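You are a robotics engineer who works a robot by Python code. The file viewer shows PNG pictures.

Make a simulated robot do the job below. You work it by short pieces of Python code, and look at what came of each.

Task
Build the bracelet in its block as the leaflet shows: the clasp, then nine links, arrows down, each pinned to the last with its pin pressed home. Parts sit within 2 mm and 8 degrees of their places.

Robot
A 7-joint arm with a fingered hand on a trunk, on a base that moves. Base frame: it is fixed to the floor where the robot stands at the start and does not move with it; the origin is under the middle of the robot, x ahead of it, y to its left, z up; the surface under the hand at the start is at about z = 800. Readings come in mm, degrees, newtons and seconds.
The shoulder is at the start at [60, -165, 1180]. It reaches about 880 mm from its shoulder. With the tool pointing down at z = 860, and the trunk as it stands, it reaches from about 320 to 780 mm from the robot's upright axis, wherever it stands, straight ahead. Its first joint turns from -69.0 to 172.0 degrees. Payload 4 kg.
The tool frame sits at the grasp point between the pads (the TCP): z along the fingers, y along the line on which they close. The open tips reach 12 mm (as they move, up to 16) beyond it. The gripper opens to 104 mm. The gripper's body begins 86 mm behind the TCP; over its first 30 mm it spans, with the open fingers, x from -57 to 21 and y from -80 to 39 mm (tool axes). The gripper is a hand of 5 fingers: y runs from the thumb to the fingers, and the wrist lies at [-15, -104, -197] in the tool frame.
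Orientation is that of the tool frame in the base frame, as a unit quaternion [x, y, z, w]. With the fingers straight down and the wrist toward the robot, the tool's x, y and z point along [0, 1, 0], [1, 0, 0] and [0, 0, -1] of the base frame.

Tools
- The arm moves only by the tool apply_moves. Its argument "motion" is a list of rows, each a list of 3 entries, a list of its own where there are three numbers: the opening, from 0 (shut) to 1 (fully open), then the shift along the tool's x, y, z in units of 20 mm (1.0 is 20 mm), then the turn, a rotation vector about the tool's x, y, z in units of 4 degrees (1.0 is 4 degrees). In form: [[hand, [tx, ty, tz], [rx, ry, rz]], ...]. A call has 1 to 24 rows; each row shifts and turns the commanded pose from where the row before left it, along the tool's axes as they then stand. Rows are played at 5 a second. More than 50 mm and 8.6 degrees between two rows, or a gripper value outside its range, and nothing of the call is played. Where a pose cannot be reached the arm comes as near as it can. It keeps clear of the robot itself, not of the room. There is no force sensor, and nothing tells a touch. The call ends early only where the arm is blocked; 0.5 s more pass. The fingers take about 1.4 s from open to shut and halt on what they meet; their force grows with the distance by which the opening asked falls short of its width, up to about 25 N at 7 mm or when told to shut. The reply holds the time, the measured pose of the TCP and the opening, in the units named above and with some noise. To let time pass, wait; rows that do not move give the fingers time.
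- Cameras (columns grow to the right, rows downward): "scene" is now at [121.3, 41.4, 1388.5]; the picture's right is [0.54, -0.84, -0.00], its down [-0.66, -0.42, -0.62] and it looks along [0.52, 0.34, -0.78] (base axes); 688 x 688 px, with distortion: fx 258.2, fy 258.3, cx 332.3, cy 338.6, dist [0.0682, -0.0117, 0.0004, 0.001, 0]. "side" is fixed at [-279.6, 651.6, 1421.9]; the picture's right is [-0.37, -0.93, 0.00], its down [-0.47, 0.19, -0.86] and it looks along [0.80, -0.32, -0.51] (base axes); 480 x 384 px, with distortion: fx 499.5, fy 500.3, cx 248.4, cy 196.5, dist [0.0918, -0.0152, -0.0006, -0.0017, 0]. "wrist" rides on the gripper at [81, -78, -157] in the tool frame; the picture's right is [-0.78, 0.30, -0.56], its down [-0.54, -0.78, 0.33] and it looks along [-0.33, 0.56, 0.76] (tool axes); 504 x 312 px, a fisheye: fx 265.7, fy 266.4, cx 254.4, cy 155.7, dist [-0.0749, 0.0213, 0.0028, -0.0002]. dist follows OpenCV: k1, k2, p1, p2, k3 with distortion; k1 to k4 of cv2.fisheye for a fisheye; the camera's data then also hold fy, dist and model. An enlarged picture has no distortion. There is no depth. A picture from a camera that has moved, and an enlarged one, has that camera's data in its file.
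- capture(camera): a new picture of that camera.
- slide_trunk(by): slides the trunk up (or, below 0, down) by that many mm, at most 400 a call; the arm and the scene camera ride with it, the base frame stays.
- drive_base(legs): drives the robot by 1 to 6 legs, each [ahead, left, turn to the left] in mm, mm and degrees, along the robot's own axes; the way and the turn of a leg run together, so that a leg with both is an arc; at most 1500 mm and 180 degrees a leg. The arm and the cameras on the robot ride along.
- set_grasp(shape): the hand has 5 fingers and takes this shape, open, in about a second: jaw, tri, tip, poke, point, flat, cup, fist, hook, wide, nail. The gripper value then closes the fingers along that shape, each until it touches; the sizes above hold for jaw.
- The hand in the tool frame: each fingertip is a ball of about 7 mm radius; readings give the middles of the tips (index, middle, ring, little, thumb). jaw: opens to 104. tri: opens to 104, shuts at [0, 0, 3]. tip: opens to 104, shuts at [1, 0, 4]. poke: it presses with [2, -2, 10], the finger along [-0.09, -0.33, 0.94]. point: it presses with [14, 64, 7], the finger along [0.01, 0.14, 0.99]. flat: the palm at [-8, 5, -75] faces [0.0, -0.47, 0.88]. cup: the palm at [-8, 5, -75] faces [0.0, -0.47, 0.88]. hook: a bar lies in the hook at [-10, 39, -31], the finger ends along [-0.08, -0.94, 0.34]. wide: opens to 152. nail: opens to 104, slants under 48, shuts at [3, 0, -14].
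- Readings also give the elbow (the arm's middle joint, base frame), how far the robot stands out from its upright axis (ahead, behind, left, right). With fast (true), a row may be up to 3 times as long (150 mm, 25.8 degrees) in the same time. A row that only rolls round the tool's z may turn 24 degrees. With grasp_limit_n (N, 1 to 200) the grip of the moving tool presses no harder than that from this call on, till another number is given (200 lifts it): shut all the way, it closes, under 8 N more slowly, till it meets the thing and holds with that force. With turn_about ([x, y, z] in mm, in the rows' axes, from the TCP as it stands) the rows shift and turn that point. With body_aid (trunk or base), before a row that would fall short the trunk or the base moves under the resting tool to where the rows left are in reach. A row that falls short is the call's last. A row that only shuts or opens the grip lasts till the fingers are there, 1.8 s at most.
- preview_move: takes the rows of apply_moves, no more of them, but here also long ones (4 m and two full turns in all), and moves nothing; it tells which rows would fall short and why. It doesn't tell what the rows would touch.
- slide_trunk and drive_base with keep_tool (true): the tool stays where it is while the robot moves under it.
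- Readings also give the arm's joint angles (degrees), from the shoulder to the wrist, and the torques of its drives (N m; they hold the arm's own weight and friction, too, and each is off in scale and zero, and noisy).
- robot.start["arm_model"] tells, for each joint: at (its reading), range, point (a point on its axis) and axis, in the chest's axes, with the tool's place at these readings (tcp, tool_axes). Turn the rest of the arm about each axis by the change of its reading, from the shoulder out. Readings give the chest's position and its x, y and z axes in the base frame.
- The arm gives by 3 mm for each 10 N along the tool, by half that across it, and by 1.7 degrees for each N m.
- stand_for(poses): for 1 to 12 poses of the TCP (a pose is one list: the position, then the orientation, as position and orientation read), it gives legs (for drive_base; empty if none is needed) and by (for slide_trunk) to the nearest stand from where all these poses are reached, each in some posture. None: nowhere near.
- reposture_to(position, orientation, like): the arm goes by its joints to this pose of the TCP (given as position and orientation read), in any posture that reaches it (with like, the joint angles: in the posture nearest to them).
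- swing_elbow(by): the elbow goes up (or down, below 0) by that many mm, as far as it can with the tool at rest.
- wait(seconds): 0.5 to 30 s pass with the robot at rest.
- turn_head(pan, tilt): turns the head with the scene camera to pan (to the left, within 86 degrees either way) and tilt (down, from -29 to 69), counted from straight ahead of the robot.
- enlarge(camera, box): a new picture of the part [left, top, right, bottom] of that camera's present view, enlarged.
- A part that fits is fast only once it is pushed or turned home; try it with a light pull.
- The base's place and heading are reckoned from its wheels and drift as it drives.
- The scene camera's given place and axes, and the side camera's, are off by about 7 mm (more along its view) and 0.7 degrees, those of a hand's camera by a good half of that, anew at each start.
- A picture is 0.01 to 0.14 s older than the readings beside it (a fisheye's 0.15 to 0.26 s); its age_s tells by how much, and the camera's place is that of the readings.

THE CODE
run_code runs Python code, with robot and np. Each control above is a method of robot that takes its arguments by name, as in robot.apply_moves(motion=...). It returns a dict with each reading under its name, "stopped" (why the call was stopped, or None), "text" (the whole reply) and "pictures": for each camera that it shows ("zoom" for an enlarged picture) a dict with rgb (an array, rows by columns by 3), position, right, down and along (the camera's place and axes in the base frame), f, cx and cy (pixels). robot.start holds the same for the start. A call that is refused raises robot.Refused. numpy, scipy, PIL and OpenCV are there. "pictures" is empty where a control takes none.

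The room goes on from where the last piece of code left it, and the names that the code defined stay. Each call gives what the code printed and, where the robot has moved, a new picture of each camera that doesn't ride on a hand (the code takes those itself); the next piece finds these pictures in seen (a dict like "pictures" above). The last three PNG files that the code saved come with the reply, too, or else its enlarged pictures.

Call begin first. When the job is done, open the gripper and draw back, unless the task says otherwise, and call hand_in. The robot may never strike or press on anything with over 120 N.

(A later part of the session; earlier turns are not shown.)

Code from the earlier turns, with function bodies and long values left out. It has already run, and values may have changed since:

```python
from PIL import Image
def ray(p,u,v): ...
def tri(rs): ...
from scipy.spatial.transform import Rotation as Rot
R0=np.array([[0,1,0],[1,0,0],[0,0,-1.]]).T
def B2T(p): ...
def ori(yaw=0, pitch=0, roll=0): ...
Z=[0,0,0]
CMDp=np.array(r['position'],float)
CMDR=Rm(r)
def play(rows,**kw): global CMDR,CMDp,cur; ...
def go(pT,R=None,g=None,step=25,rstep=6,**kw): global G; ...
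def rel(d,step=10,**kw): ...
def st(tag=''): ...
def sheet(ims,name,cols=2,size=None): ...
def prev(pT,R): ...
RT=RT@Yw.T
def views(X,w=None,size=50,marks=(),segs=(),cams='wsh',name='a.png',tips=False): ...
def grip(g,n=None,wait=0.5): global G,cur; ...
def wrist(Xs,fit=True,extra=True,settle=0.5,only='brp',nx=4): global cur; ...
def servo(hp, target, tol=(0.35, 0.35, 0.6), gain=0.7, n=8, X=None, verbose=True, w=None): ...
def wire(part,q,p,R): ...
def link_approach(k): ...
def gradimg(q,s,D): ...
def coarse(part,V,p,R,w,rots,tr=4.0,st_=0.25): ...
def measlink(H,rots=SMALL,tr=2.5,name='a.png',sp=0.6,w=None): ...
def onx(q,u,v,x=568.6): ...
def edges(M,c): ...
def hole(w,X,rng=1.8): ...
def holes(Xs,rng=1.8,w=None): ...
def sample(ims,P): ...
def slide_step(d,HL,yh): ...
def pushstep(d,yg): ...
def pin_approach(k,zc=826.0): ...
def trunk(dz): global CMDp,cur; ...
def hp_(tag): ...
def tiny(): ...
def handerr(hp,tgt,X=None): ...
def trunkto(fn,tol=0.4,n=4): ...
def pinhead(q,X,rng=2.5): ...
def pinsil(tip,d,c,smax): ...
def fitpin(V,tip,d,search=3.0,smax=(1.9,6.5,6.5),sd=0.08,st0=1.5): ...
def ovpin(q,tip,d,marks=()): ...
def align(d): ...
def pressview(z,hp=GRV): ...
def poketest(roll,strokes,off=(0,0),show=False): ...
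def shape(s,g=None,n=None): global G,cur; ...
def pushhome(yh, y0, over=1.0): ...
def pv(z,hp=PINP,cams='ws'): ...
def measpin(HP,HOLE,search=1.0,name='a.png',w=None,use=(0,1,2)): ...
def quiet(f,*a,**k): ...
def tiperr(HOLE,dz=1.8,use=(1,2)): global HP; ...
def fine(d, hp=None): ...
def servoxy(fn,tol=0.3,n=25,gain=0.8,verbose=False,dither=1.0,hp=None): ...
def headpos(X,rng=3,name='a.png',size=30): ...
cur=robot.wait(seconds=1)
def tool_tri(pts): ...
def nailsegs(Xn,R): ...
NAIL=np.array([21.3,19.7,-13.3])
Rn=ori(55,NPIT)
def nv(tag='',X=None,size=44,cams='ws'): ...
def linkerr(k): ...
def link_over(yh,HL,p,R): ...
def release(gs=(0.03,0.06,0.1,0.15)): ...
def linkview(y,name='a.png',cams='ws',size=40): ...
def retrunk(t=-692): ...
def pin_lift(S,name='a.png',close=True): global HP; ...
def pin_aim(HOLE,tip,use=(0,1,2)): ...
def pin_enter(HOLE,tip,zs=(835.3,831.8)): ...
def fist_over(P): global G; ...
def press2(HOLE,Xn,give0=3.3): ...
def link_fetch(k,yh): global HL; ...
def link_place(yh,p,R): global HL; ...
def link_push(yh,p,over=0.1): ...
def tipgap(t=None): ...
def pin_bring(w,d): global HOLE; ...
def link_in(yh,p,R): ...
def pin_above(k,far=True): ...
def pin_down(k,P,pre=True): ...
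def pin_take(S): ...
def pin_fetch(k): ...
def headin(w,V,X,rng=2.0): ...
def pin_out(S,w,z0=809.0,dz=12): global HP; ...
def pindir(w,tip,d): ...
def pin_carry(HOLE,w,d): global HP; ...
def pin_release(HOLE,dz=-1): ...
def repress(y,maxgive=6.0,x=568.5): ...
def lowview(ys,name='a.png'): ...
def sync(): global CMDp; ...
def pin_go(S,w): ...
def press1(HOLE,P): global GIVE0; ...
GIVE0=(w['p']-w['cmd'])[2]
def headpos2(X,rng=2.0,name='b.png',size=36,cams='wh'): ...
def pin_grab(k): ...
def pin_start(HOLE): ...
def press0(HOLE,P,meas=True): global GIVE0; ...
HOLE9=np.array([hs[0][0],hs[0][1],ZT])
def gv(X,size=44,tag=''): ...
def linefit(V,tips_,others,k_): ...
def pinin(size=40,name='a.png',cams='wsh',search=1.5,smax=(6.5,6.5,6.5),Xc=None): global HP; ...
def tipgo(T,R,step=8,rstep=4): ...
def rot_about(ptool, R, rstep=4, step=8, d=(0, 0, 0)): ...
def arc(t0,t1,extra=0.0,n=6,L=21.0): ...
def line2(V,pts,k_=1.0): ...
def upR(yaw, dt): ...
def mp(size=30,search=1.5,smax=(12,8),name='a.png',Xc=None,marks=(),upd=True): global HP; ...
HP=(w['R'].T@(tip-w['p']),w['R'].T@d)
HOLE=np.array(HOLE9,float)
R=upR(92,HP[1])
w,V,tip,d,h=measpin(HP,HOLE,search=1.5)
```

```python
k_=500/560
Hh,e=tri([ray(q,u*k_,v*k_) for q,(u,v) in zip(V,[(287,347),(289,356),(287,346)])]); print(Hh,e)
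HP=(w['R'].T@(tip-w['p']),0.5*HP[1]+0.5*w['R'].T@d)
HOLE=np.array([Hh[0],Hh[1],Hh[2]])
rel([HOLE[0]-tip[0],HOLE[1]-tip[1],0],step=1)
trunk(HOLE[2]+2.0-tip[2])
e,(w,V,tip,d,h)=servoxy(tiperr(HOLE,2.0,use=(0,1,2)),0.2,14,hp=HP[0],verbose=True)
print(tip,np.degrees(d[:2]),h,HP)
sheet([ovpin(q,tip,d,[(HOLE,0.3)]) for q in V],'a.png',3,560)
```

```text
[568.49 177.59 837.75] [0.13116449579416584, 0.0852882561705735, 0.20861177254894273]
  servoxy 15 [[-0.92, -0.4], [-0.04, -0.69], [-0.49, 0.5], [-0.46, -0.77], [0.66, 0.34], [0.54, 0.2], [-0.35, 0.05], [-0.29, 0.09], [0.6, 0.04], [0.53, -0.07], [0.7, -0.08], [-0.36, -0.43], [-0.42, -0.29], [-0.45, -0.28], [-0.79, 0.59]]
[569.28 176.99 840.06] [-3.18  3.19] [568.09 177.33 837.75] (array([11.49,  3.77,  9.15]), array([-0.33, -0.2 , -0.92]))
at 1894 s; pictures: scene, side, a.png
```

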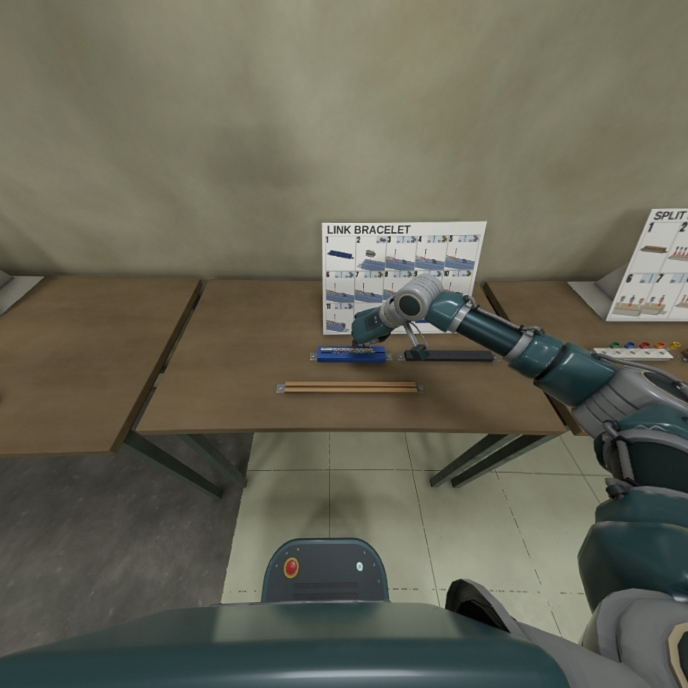

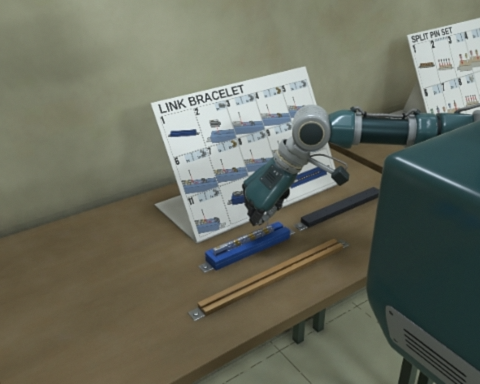

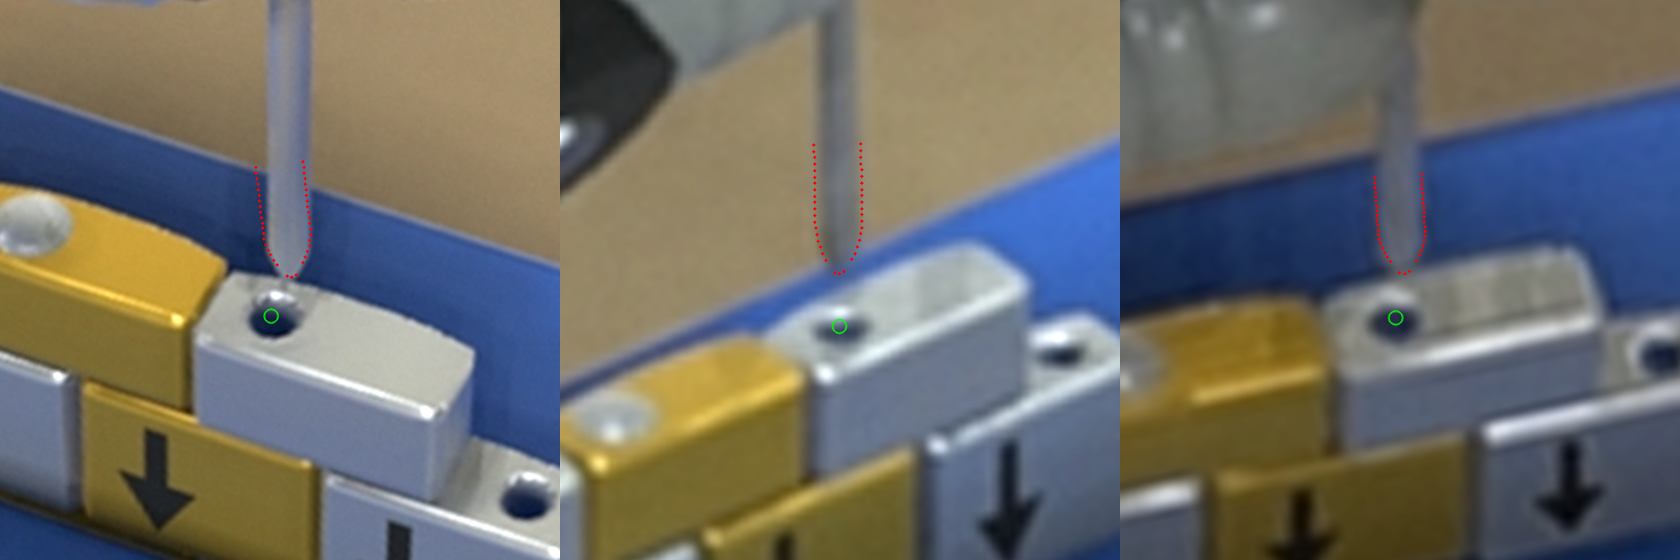

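```python
def meas3(search=0.8,smax=(11,9,6),size=28):
    global HP
    w=wrist([HOLE+[0,0,5]]); t0=w['p']+w['R']@HP[0]; d0=w['R']@HP[1]
    w,V=views(HOLE+[0,0,5],w=w,size=size,cams='wsh',name=None)
    tip,d,sc=fitpin(V,t0,d0,search=search,st0=0.5,sd=0.05,smax=smax)
    HP=(w['R'].T@(tip-w['p']),w['R'].T@d)
    return w,V,tip,d,sc
def te():
    w,V,tip,d,sc=meas3(); return HOLE+[0,0,2]-tip,(w,V,tip,d,sc)
HOLE=np.array([568.5,177.55,837.6])
e,(w,V,tip,d,sc)=servoxy(te,0.25,10,hp=HP[0],verbose=True,dither=0.5)
print(tip,np.degrees(d[:2]),sc,HP)
sheet([ovpin(q,tip,d,[(HOLE,0.3)]) for q in V],'a.png',3,560)
```

```text
servoxy 3 [[-0.73, 0.27], [0.12, 0.3], [0.15, -0.02]]
[568.35 177.57 840.2 ] [-1.14 -0.77] [51.3, 23.8, 21.7] (array([11.51,  3.89,  9.22]), array([-0.34, -0.25, -0.9 ]))
at 1897 s; pictures: scene, side, a.png
```

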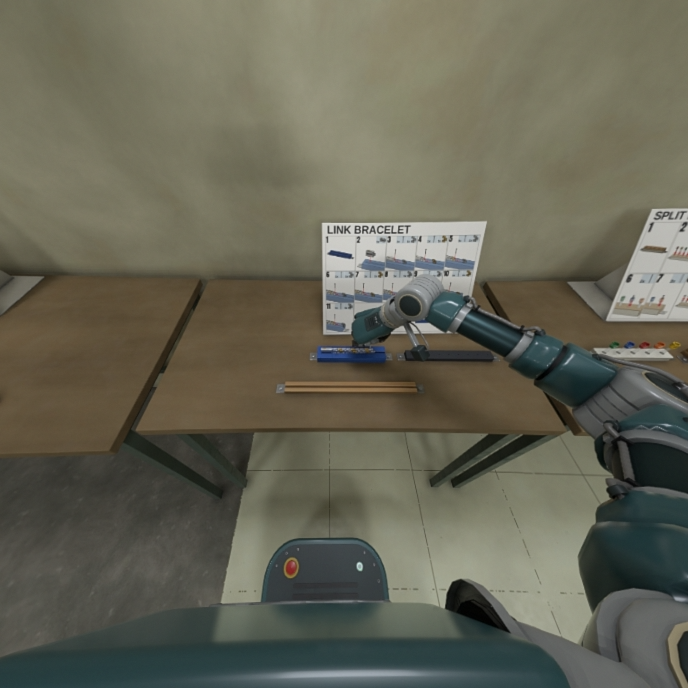

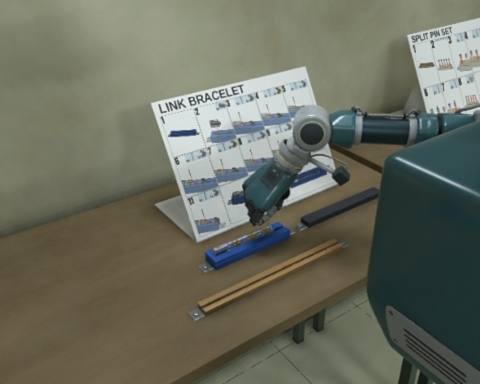

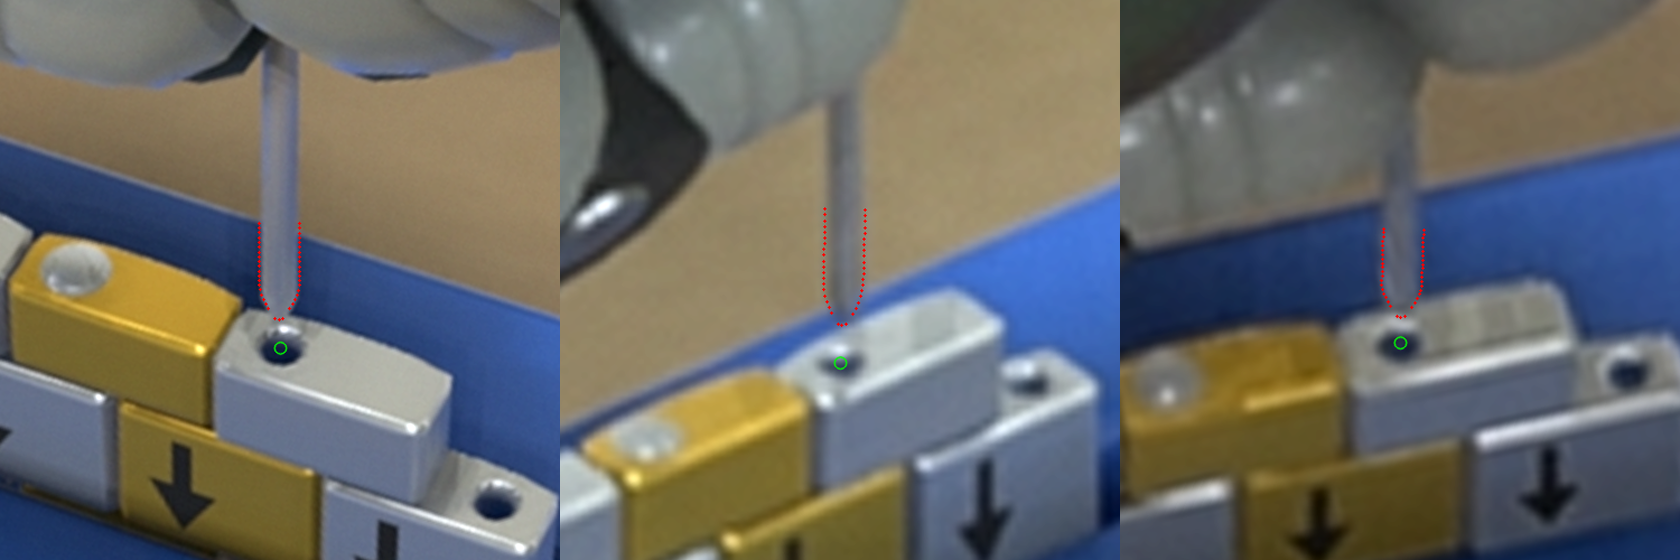

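```python
w,t=pin_enter(HOLE,tip,zs=(835.3,))
```

```text
[568.49 177.86 834.96] [1.37 0.06 2.89] [  4.    5.1 -14.    1.5  -7.8 -14.7]
at 1898 s; pictures: scene, side, a.png
```

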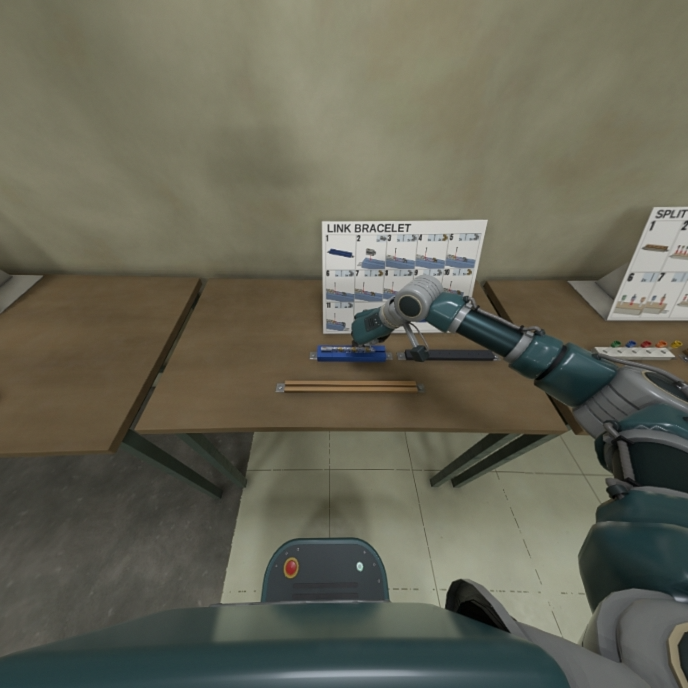

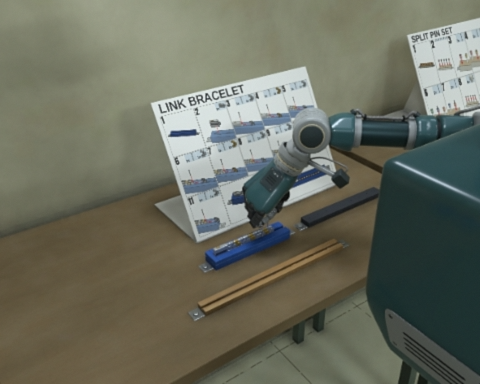

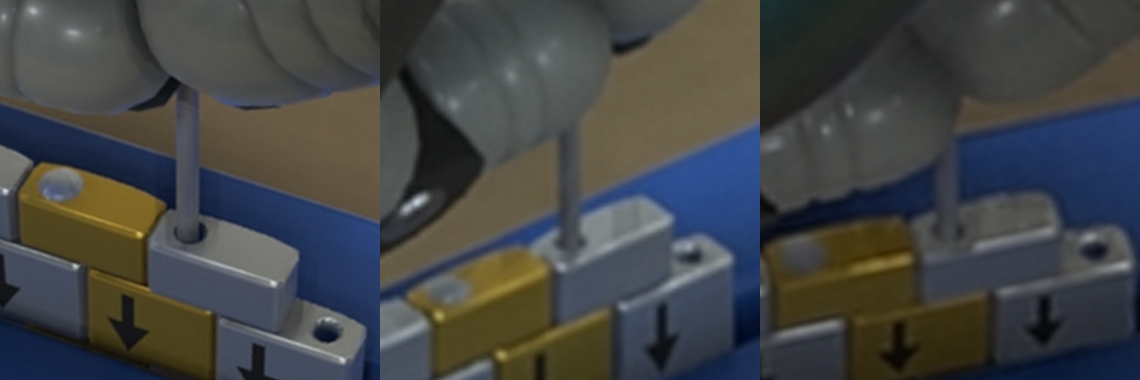

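```python
w,t=pin_enter(HOLE,t,zs=(832.0,))
```

```text
[568.41 177.86 832.41] [1.31 0.07 3.28] [  4.    5.1 -14.    1.5  -7.8 -14.7]
at 1899 s; pictures: scene, side, a.png
```

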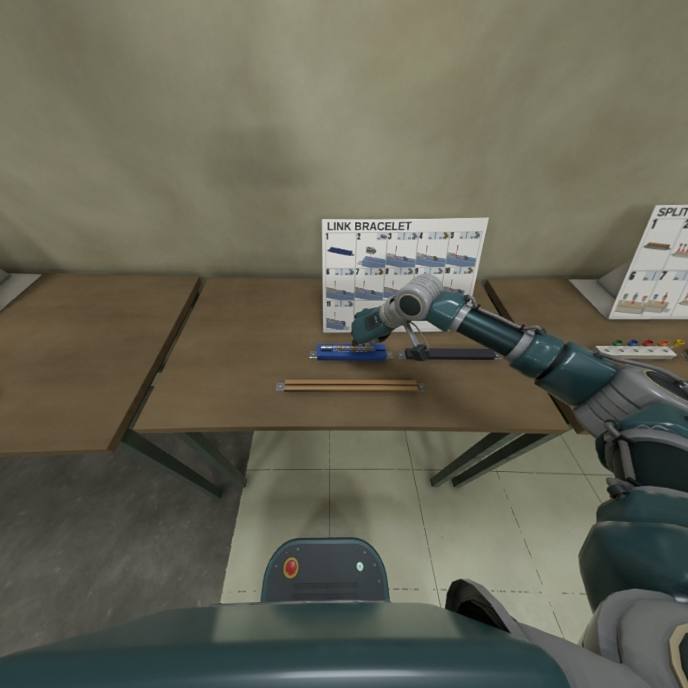

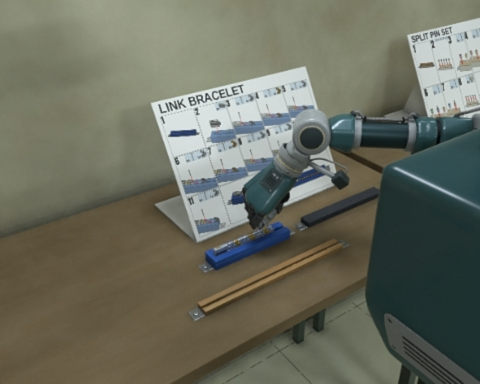

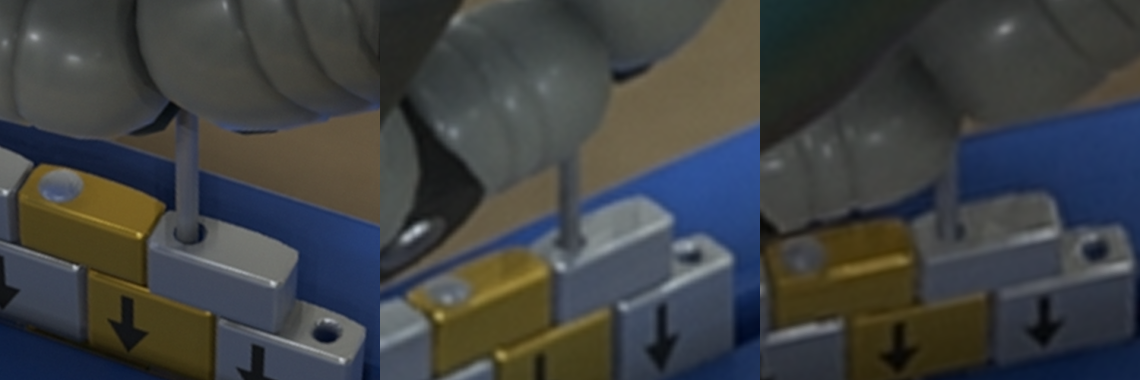

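```python
trunk(-1.0)
play([[0.03,Z,Z],[0.06,Z,Z],[0.1,Z,Z]]); grip(0.12)
w,V=views(HOLE+[0,0,9],size=36,cams='wsh',name=None); print(w['tips'][[0,4]].ravel(),w['p']+w['R']@HP[0]); sheet(V,'a.png',3,500)
```

```text
[  4.2  12.8 -14.    2.1 -13.8 -15.3] [568.42 177.95 831.68]
at 1903 s; pictures: scene, side, a.png
```

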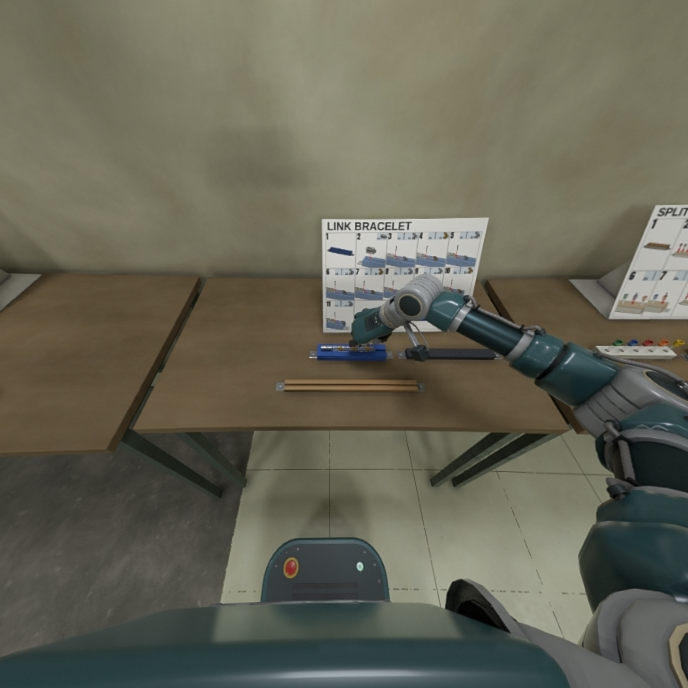

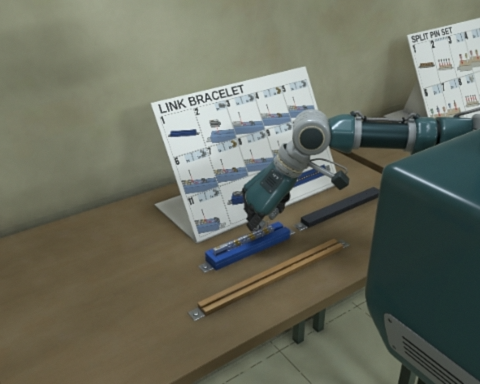

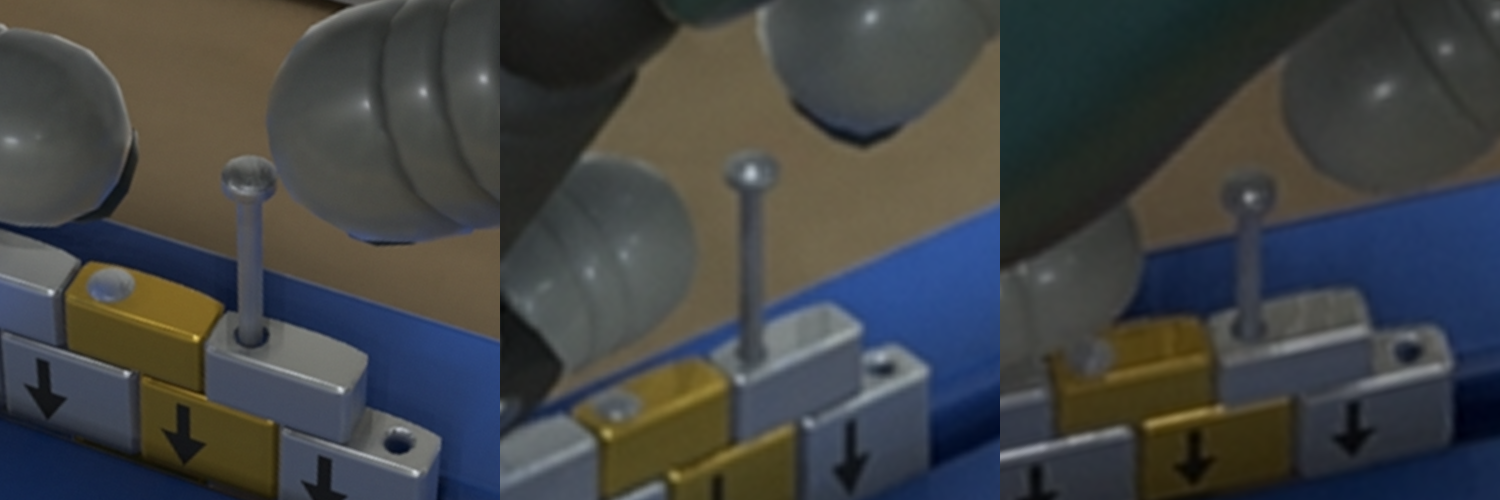

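```python
trunk(20)
P,w,V=headpos(HOLE+[0,0,15.5],rng=2.5,size=34,name='b.png')
print(Rot.from_matrix((RT@R0).T@Rn).as_euler('ZYX',degrees=True),NAIL)
rel([-15,0,50],step=10); retrunk(-700)
shape('fist')
hp=P+[0,0,70]-RT.T@Rn@NAIL
print(hp,B2T(CMDp),prev(hp,Rn)[:200])
go(hp,Rn,step=10,rstep=4); st()
go(hp+[0,0,-40],step=10); go(hp+[0,0,-58],step=6); st()
P2,w,V=headpos(P,rng=1.5); print(w['p']+w['R']@NAIL, cur['joint angles'],cur['trunk travel left (down, up)'])
```

```text
head [568.82 177.71 853.1 ] [0.1  0.15 0.23] [0.62, 0.27, 0.42]
[-55. -19.  -0.] [ 21.3  19.7 -13.3]
[577.56 147.53 917.46] [559.37 177.54 911.53] every row is in reach
fingertips at the last pose, as now bent (base frame): [[499.0, 288.0, 972.0], [514.0, 280.0, 973.0], [525.0, 273.0, 983.0], [534.0, 270.0, 990.0], [506.0, 315.0, 933.0]]
 T [576.04 147.53 919.7 ] err [-1.53 -0.    2.24] [0.86 0.04 0.11] w 0.0 tips [6.2, -4.9, -57.9] [19.6, 17.4, -18.9] elb [ 251. -136. 1092.]
 T [578.5  150.72 862.7 ] err [0.93 3.19 3.24] [ 0.68 -0.    0.32] w 0.0 tips [6.2, -4.9, -57.9] [19.6, 17.4, -18.9] elb [ 244. -129. 1071.]
head [568.36 177.92 853.66] [0.14 0.13 0.15] [0.42, 0.35, 0.54]
[569.41 180.09 869.76] [50.4, 52.8, -64.6, 105.4, 52.8, -49.2, -8.9] [-700.0, 210.0]
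at 1915 s; pictures: scene, side, b.png, a.png
```

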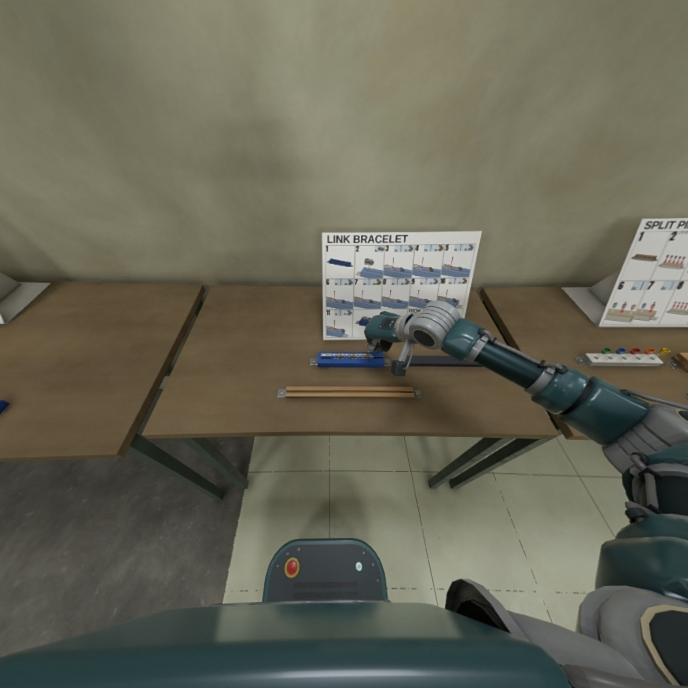

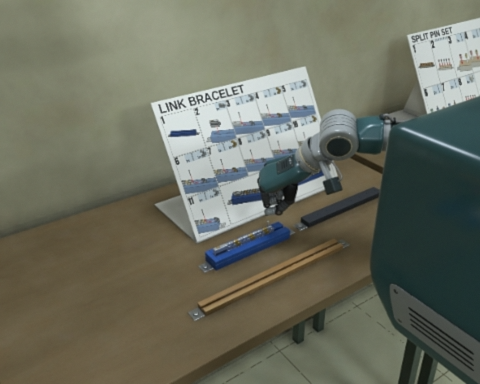

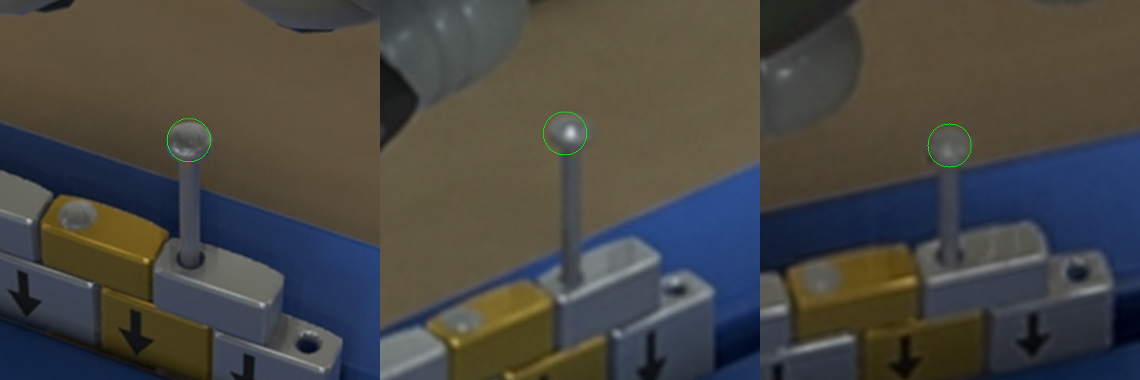

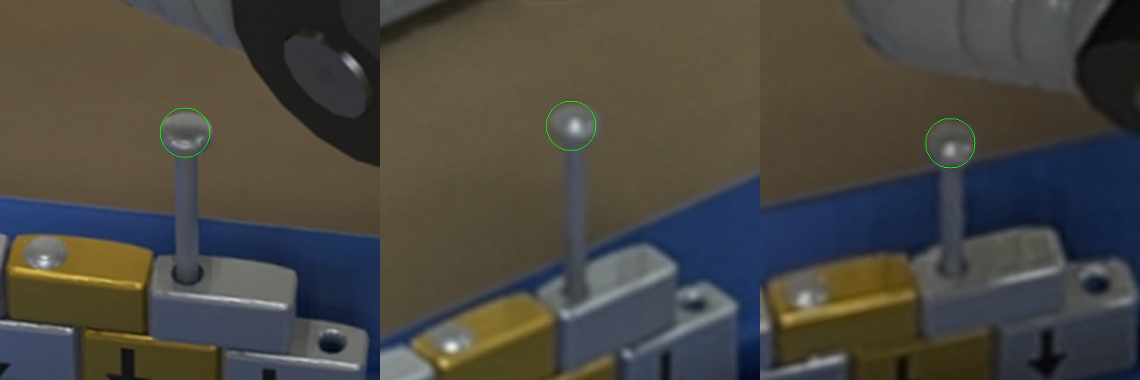

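```python
P=0.35*P+0.65*P2; HOLE=np.array([568.45,177.7,837.35]); print(P)
Xn=press0(HOLE,P,False)
```

```text
[568.52 177.85 853.47]
  servoxy 2 [-0.27, -0.19]
give0 3.7409457052409607
touch nail [568.81 178.72 852.59] h-c [0.97 2.91 4.62] thumb [ 19.8  18.  -20.3] tq [11.27, 5.84, 6.69, 2.58]
shift [-0.87 -0.95]
shift nail [568.53 177.89 852.5 ] h-c [1.55 3.03 4.51] thumb [ 19.1  17.9 -20.1] tq [11.4, 6.08, 6.64, 2.57]
3 nail [568.48 178.08 849.2 ] h-c [1.55 3.19 4.43] thumb [ 18.5  17.6 -19.2] tq [11.34, 6.15, 6.57, 2.37]
at 1921 s; pictures: scene, side, a.png
```

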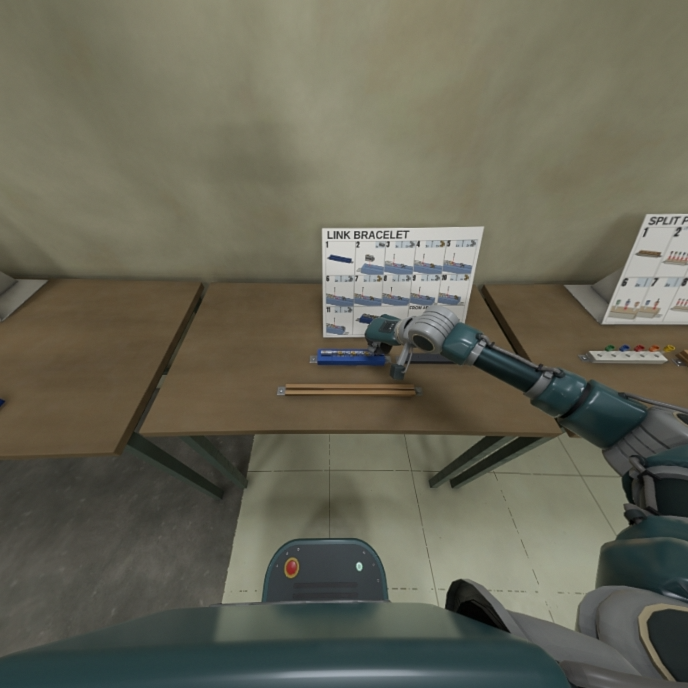

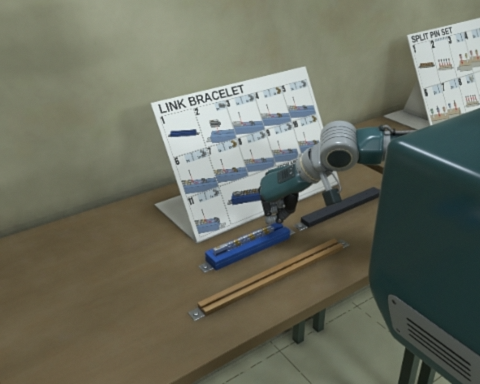

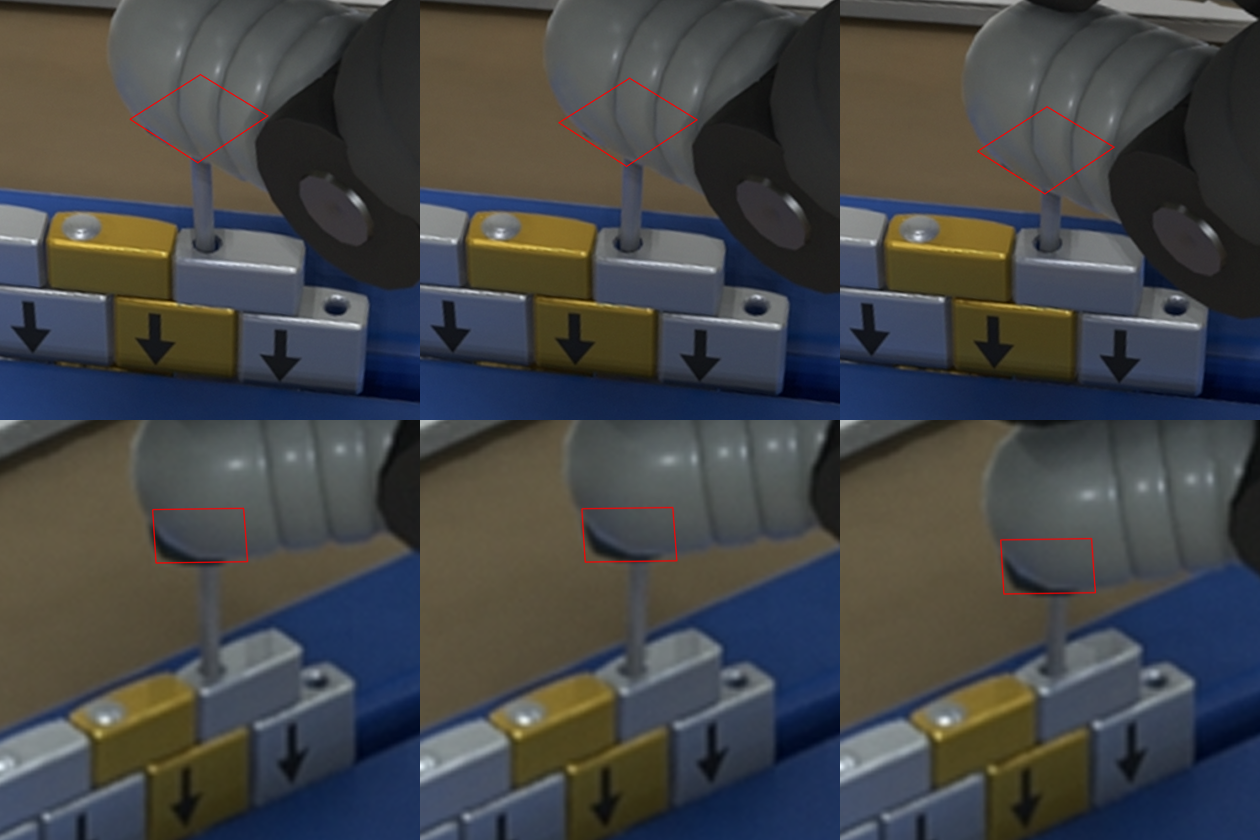

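```python
w=press2(HOLE,Xn,GIVE0)
```

```text
nail [568.46 178.07 845.66] give 1.1 [ 18.8  18.  -19.9] 10.66
nail [568.61 178.21 843.38] give 2.7 [ 18.7  19.3 -19.8] 9.38
nail [568.81 178.49 839.89] give 3.2 [ 18.5  17.7 -18.5] 9.14
nail [568.93 178.3  837.09] give 4.4 [ 18.9  17.5 -19.6] 8.63
nail [568.83 178.81 836.77] give 7.9 [ 19.3  18.4 -20.9] 6.3
mid hole [568.77 164.07 831.3 ]
at 1929 s; pictures: scene, side, a.png
```

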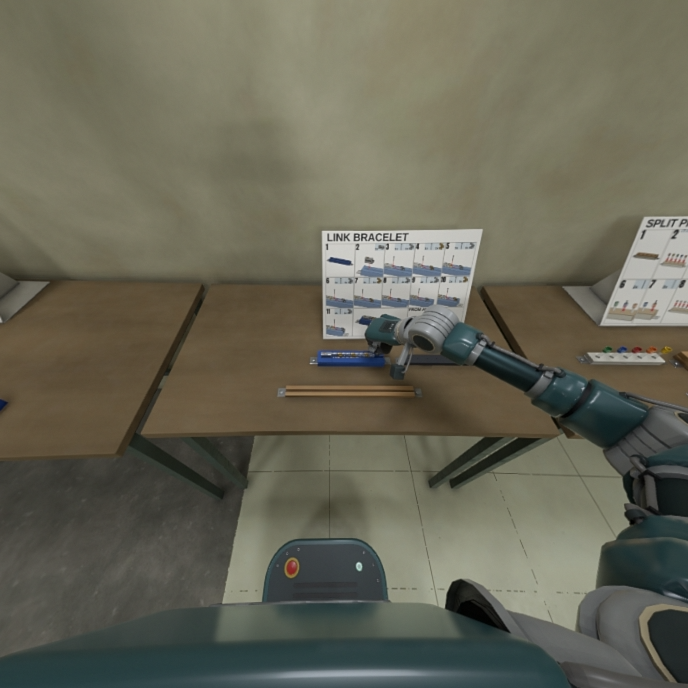

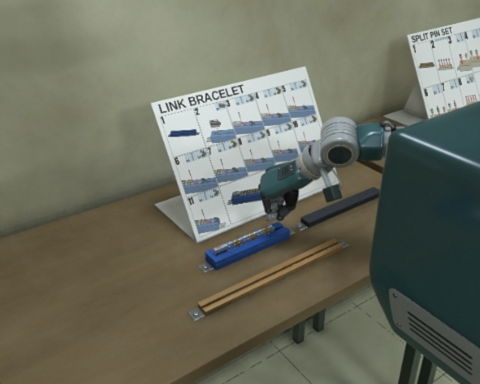

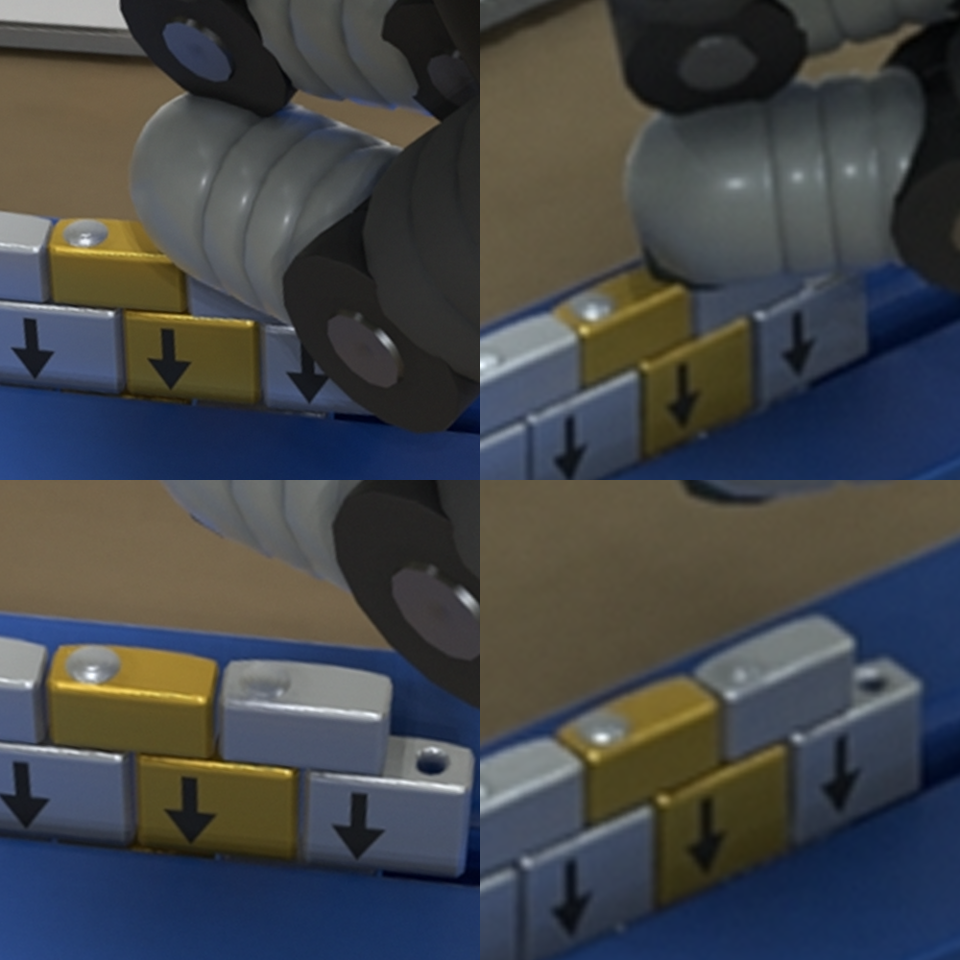

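```python
rel([0,0,25],step=8); retrunk()
go([578,200,890],ori(60,-40),step=12,rstep=4); st()
```

```text
 T [577.75 202.7  893.3 ] err [-0.25  2.7   3.3 ] [ 0.45 -0.2   0.29] w 95.9 tips [6.2, -4.9, -57.9] [19.0, 16.9, -19.8] elb [ 259. -105. 1043.]
at 1932 s; pictures: scene, side
```

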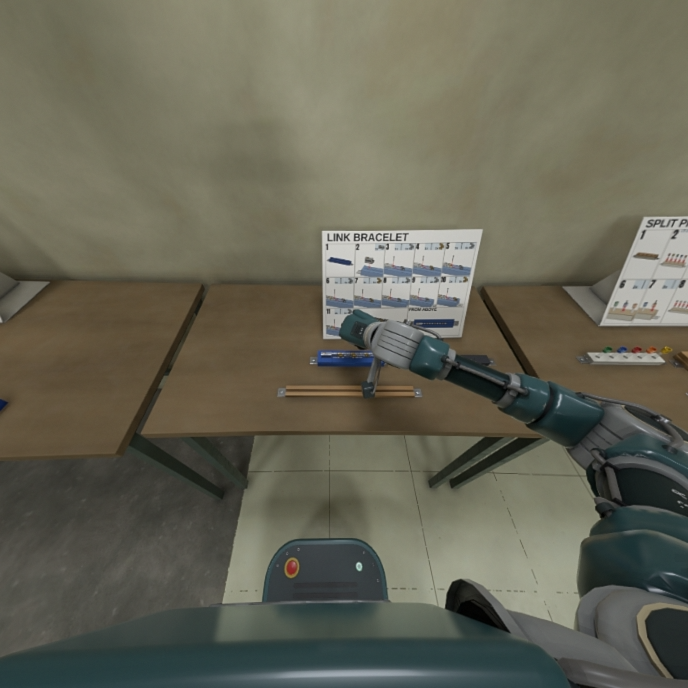

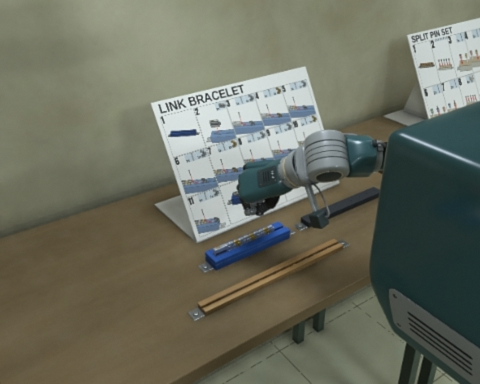

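```python
go([580,225,880],ori(60,-60),step=10,rstep=4); st()
w=lowview([261,225,189])
```

```text
T [580.09 228.21 883.8 ] err [0.09 3.21 3.8 ] [ 0.69 -0.07  0.36] w 95.9 tips [6.2, -4.9, -57.9] [19.0, 16.9, -19.8] elb [254. -74. 997.]
cam [390.35 247.09 892.53]
at 1934 s; pictures: scene, side, a.png
```

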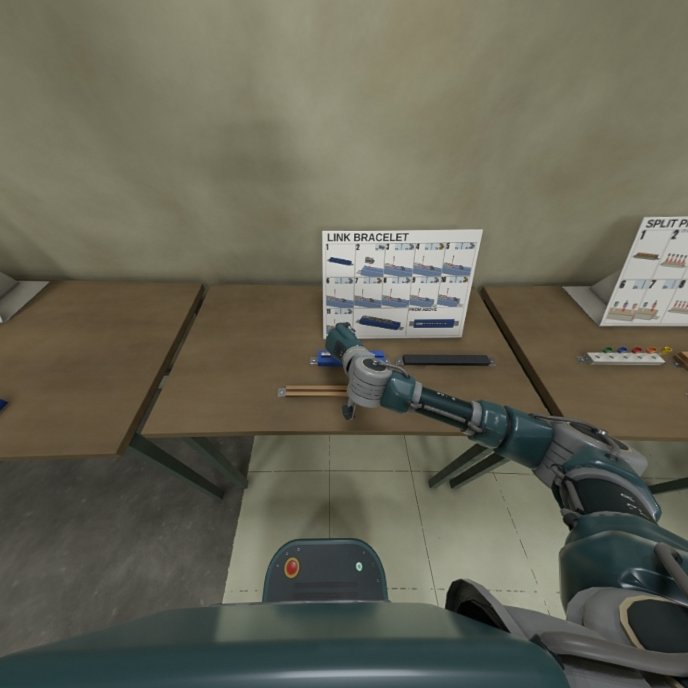

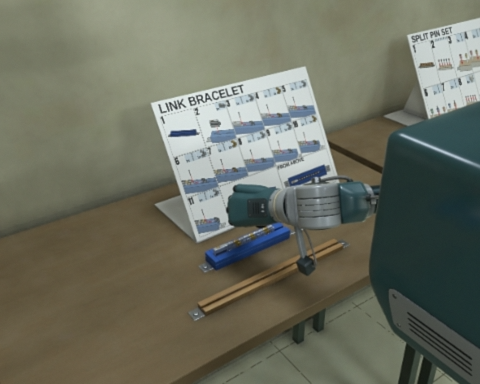

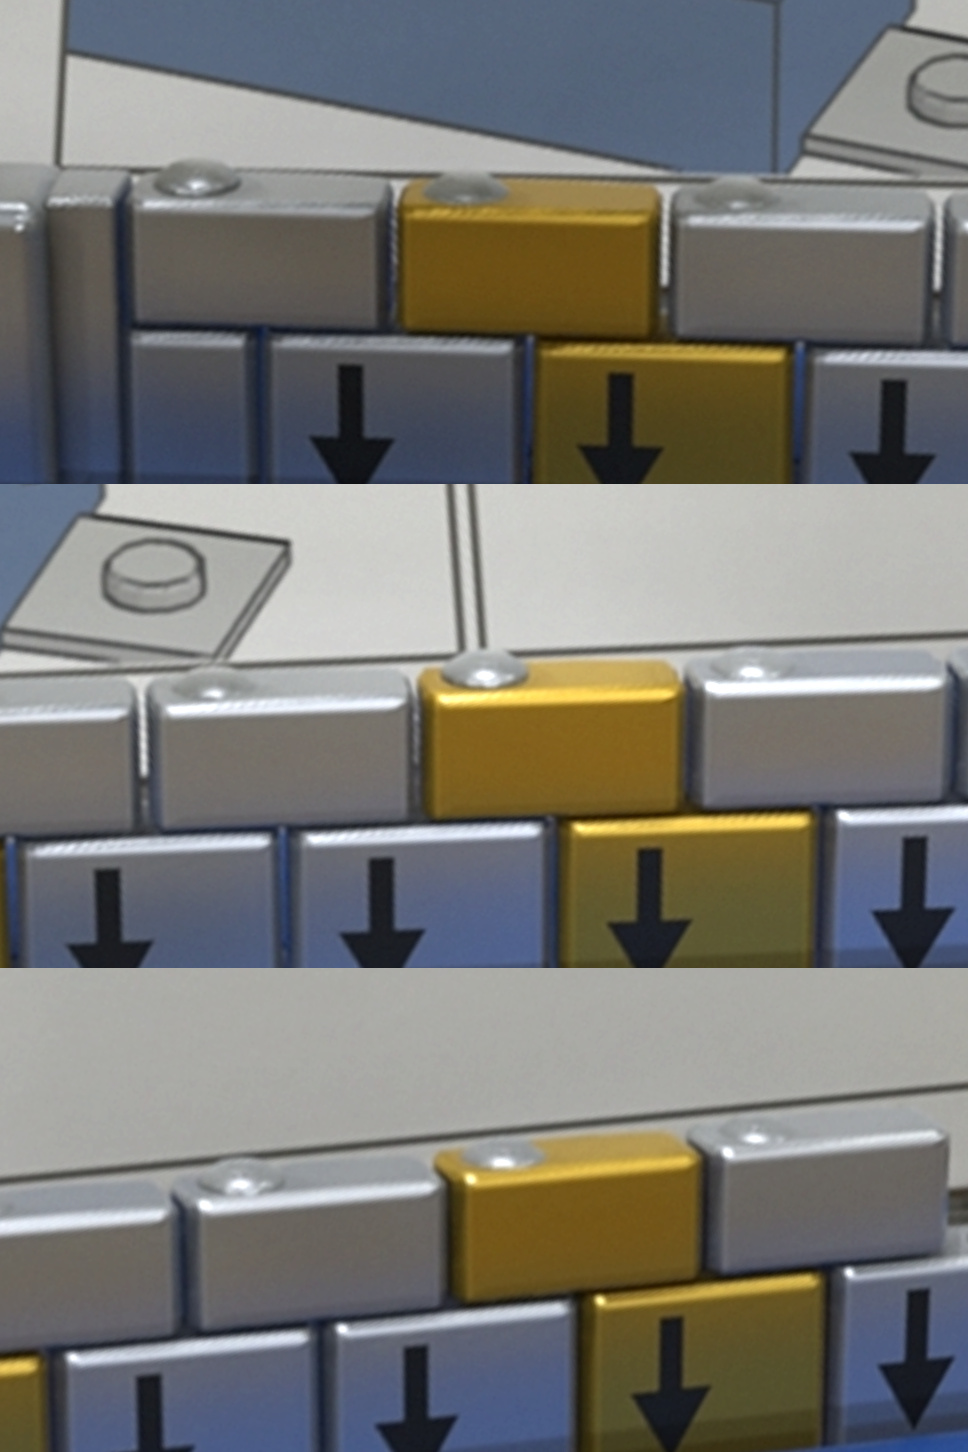

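```python
go([578,200,895],ori(60,-40),step=10,rstep=4)
go([540,90,930],Rn,step=20,rstep=5); st()
r=robot.enlarge(camera='scene',box=[318,226,486,346]); Image.fromarray(r['pictures']['zoom']['rgb']).save('a.png')
r=robot.enlarge(camera='scene',box=[352,300,470,340]); Image.fromarray(r['pictures']['zoom']['rgb']).save('b.png')
r=robot.enlarge(camera='scene',box=[305,340,395,378]); Image.fromarray(r['pictures']['zoom']['rgb']).save('c.png')
```

```text
T [539.77  93.18 932.6 ] err [-0.23  3.18  2.6 ] [ 0.6  -0.48  0.22] w 95.9 tips [6.2, -4.9, -57.9] [19.0, 16.9, -19.8] elb [ 195. -176. 1119.]
at 1938 s; pictures: scene, side, a.png, b.png, c.png
```

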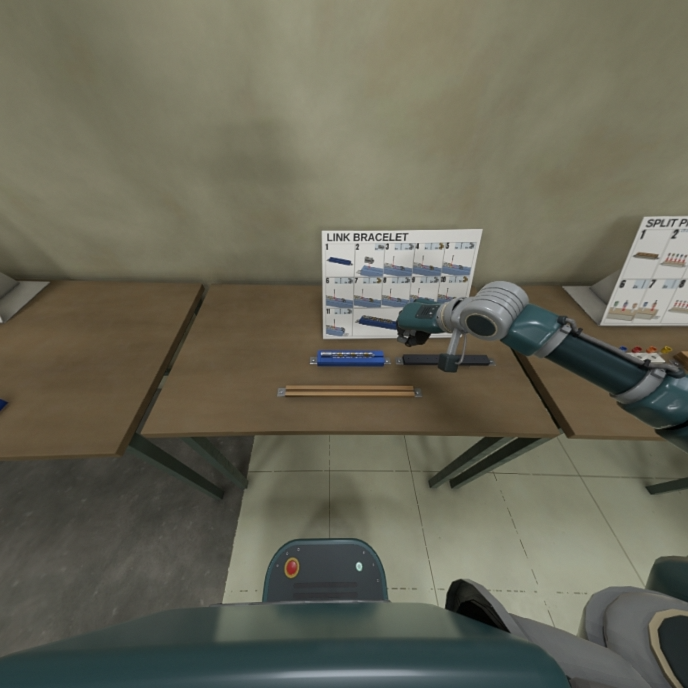

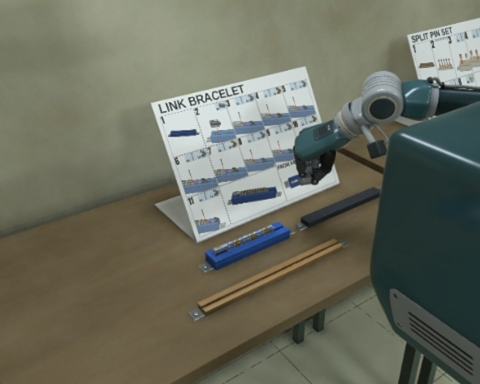

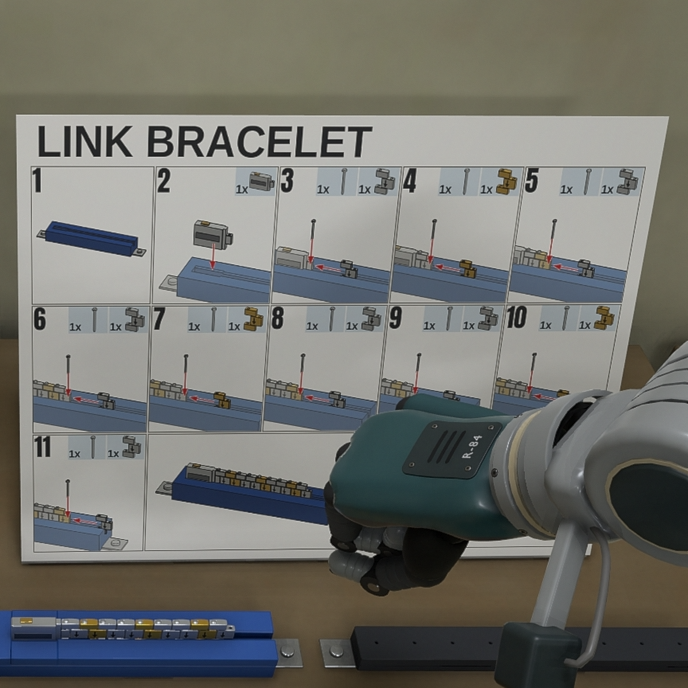

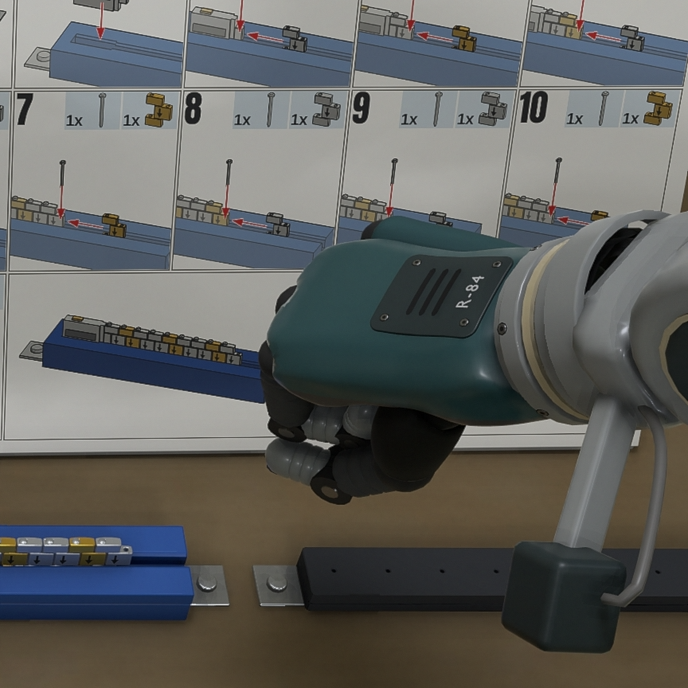

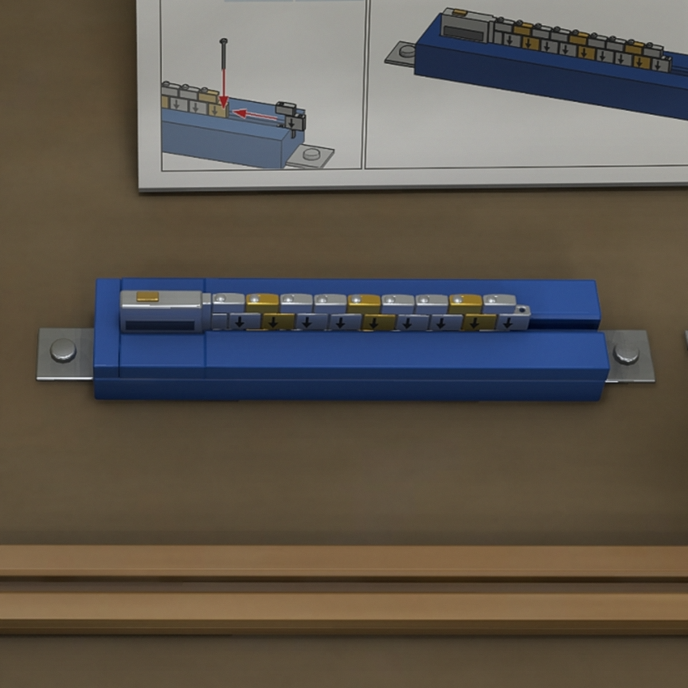

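```python
go(np.array([567.6,200,880.])-RT.T@Rn@NAIL,Rn,step=15); go(np.array([567.,197,852.])-RT.T@Rn@NAIL,Rn,step=8)
w=repress(200.8,maxgive=7.5)
```

```text
servoxy 3 [0.11, 0.23]
nail [566.79 199.16 837.31] give 2.6 [ 19.1  17.2 -20. ]
nail [566.5  199.61 837.47] give 5.1 [ 19.2  19.  -19.9]
nail [566.43 200.06 837.3 ] give 7.4 [ 18.5  19.3 -20.5]
mid hole None
at 1952 s; pictures: scene, side, a.png
```

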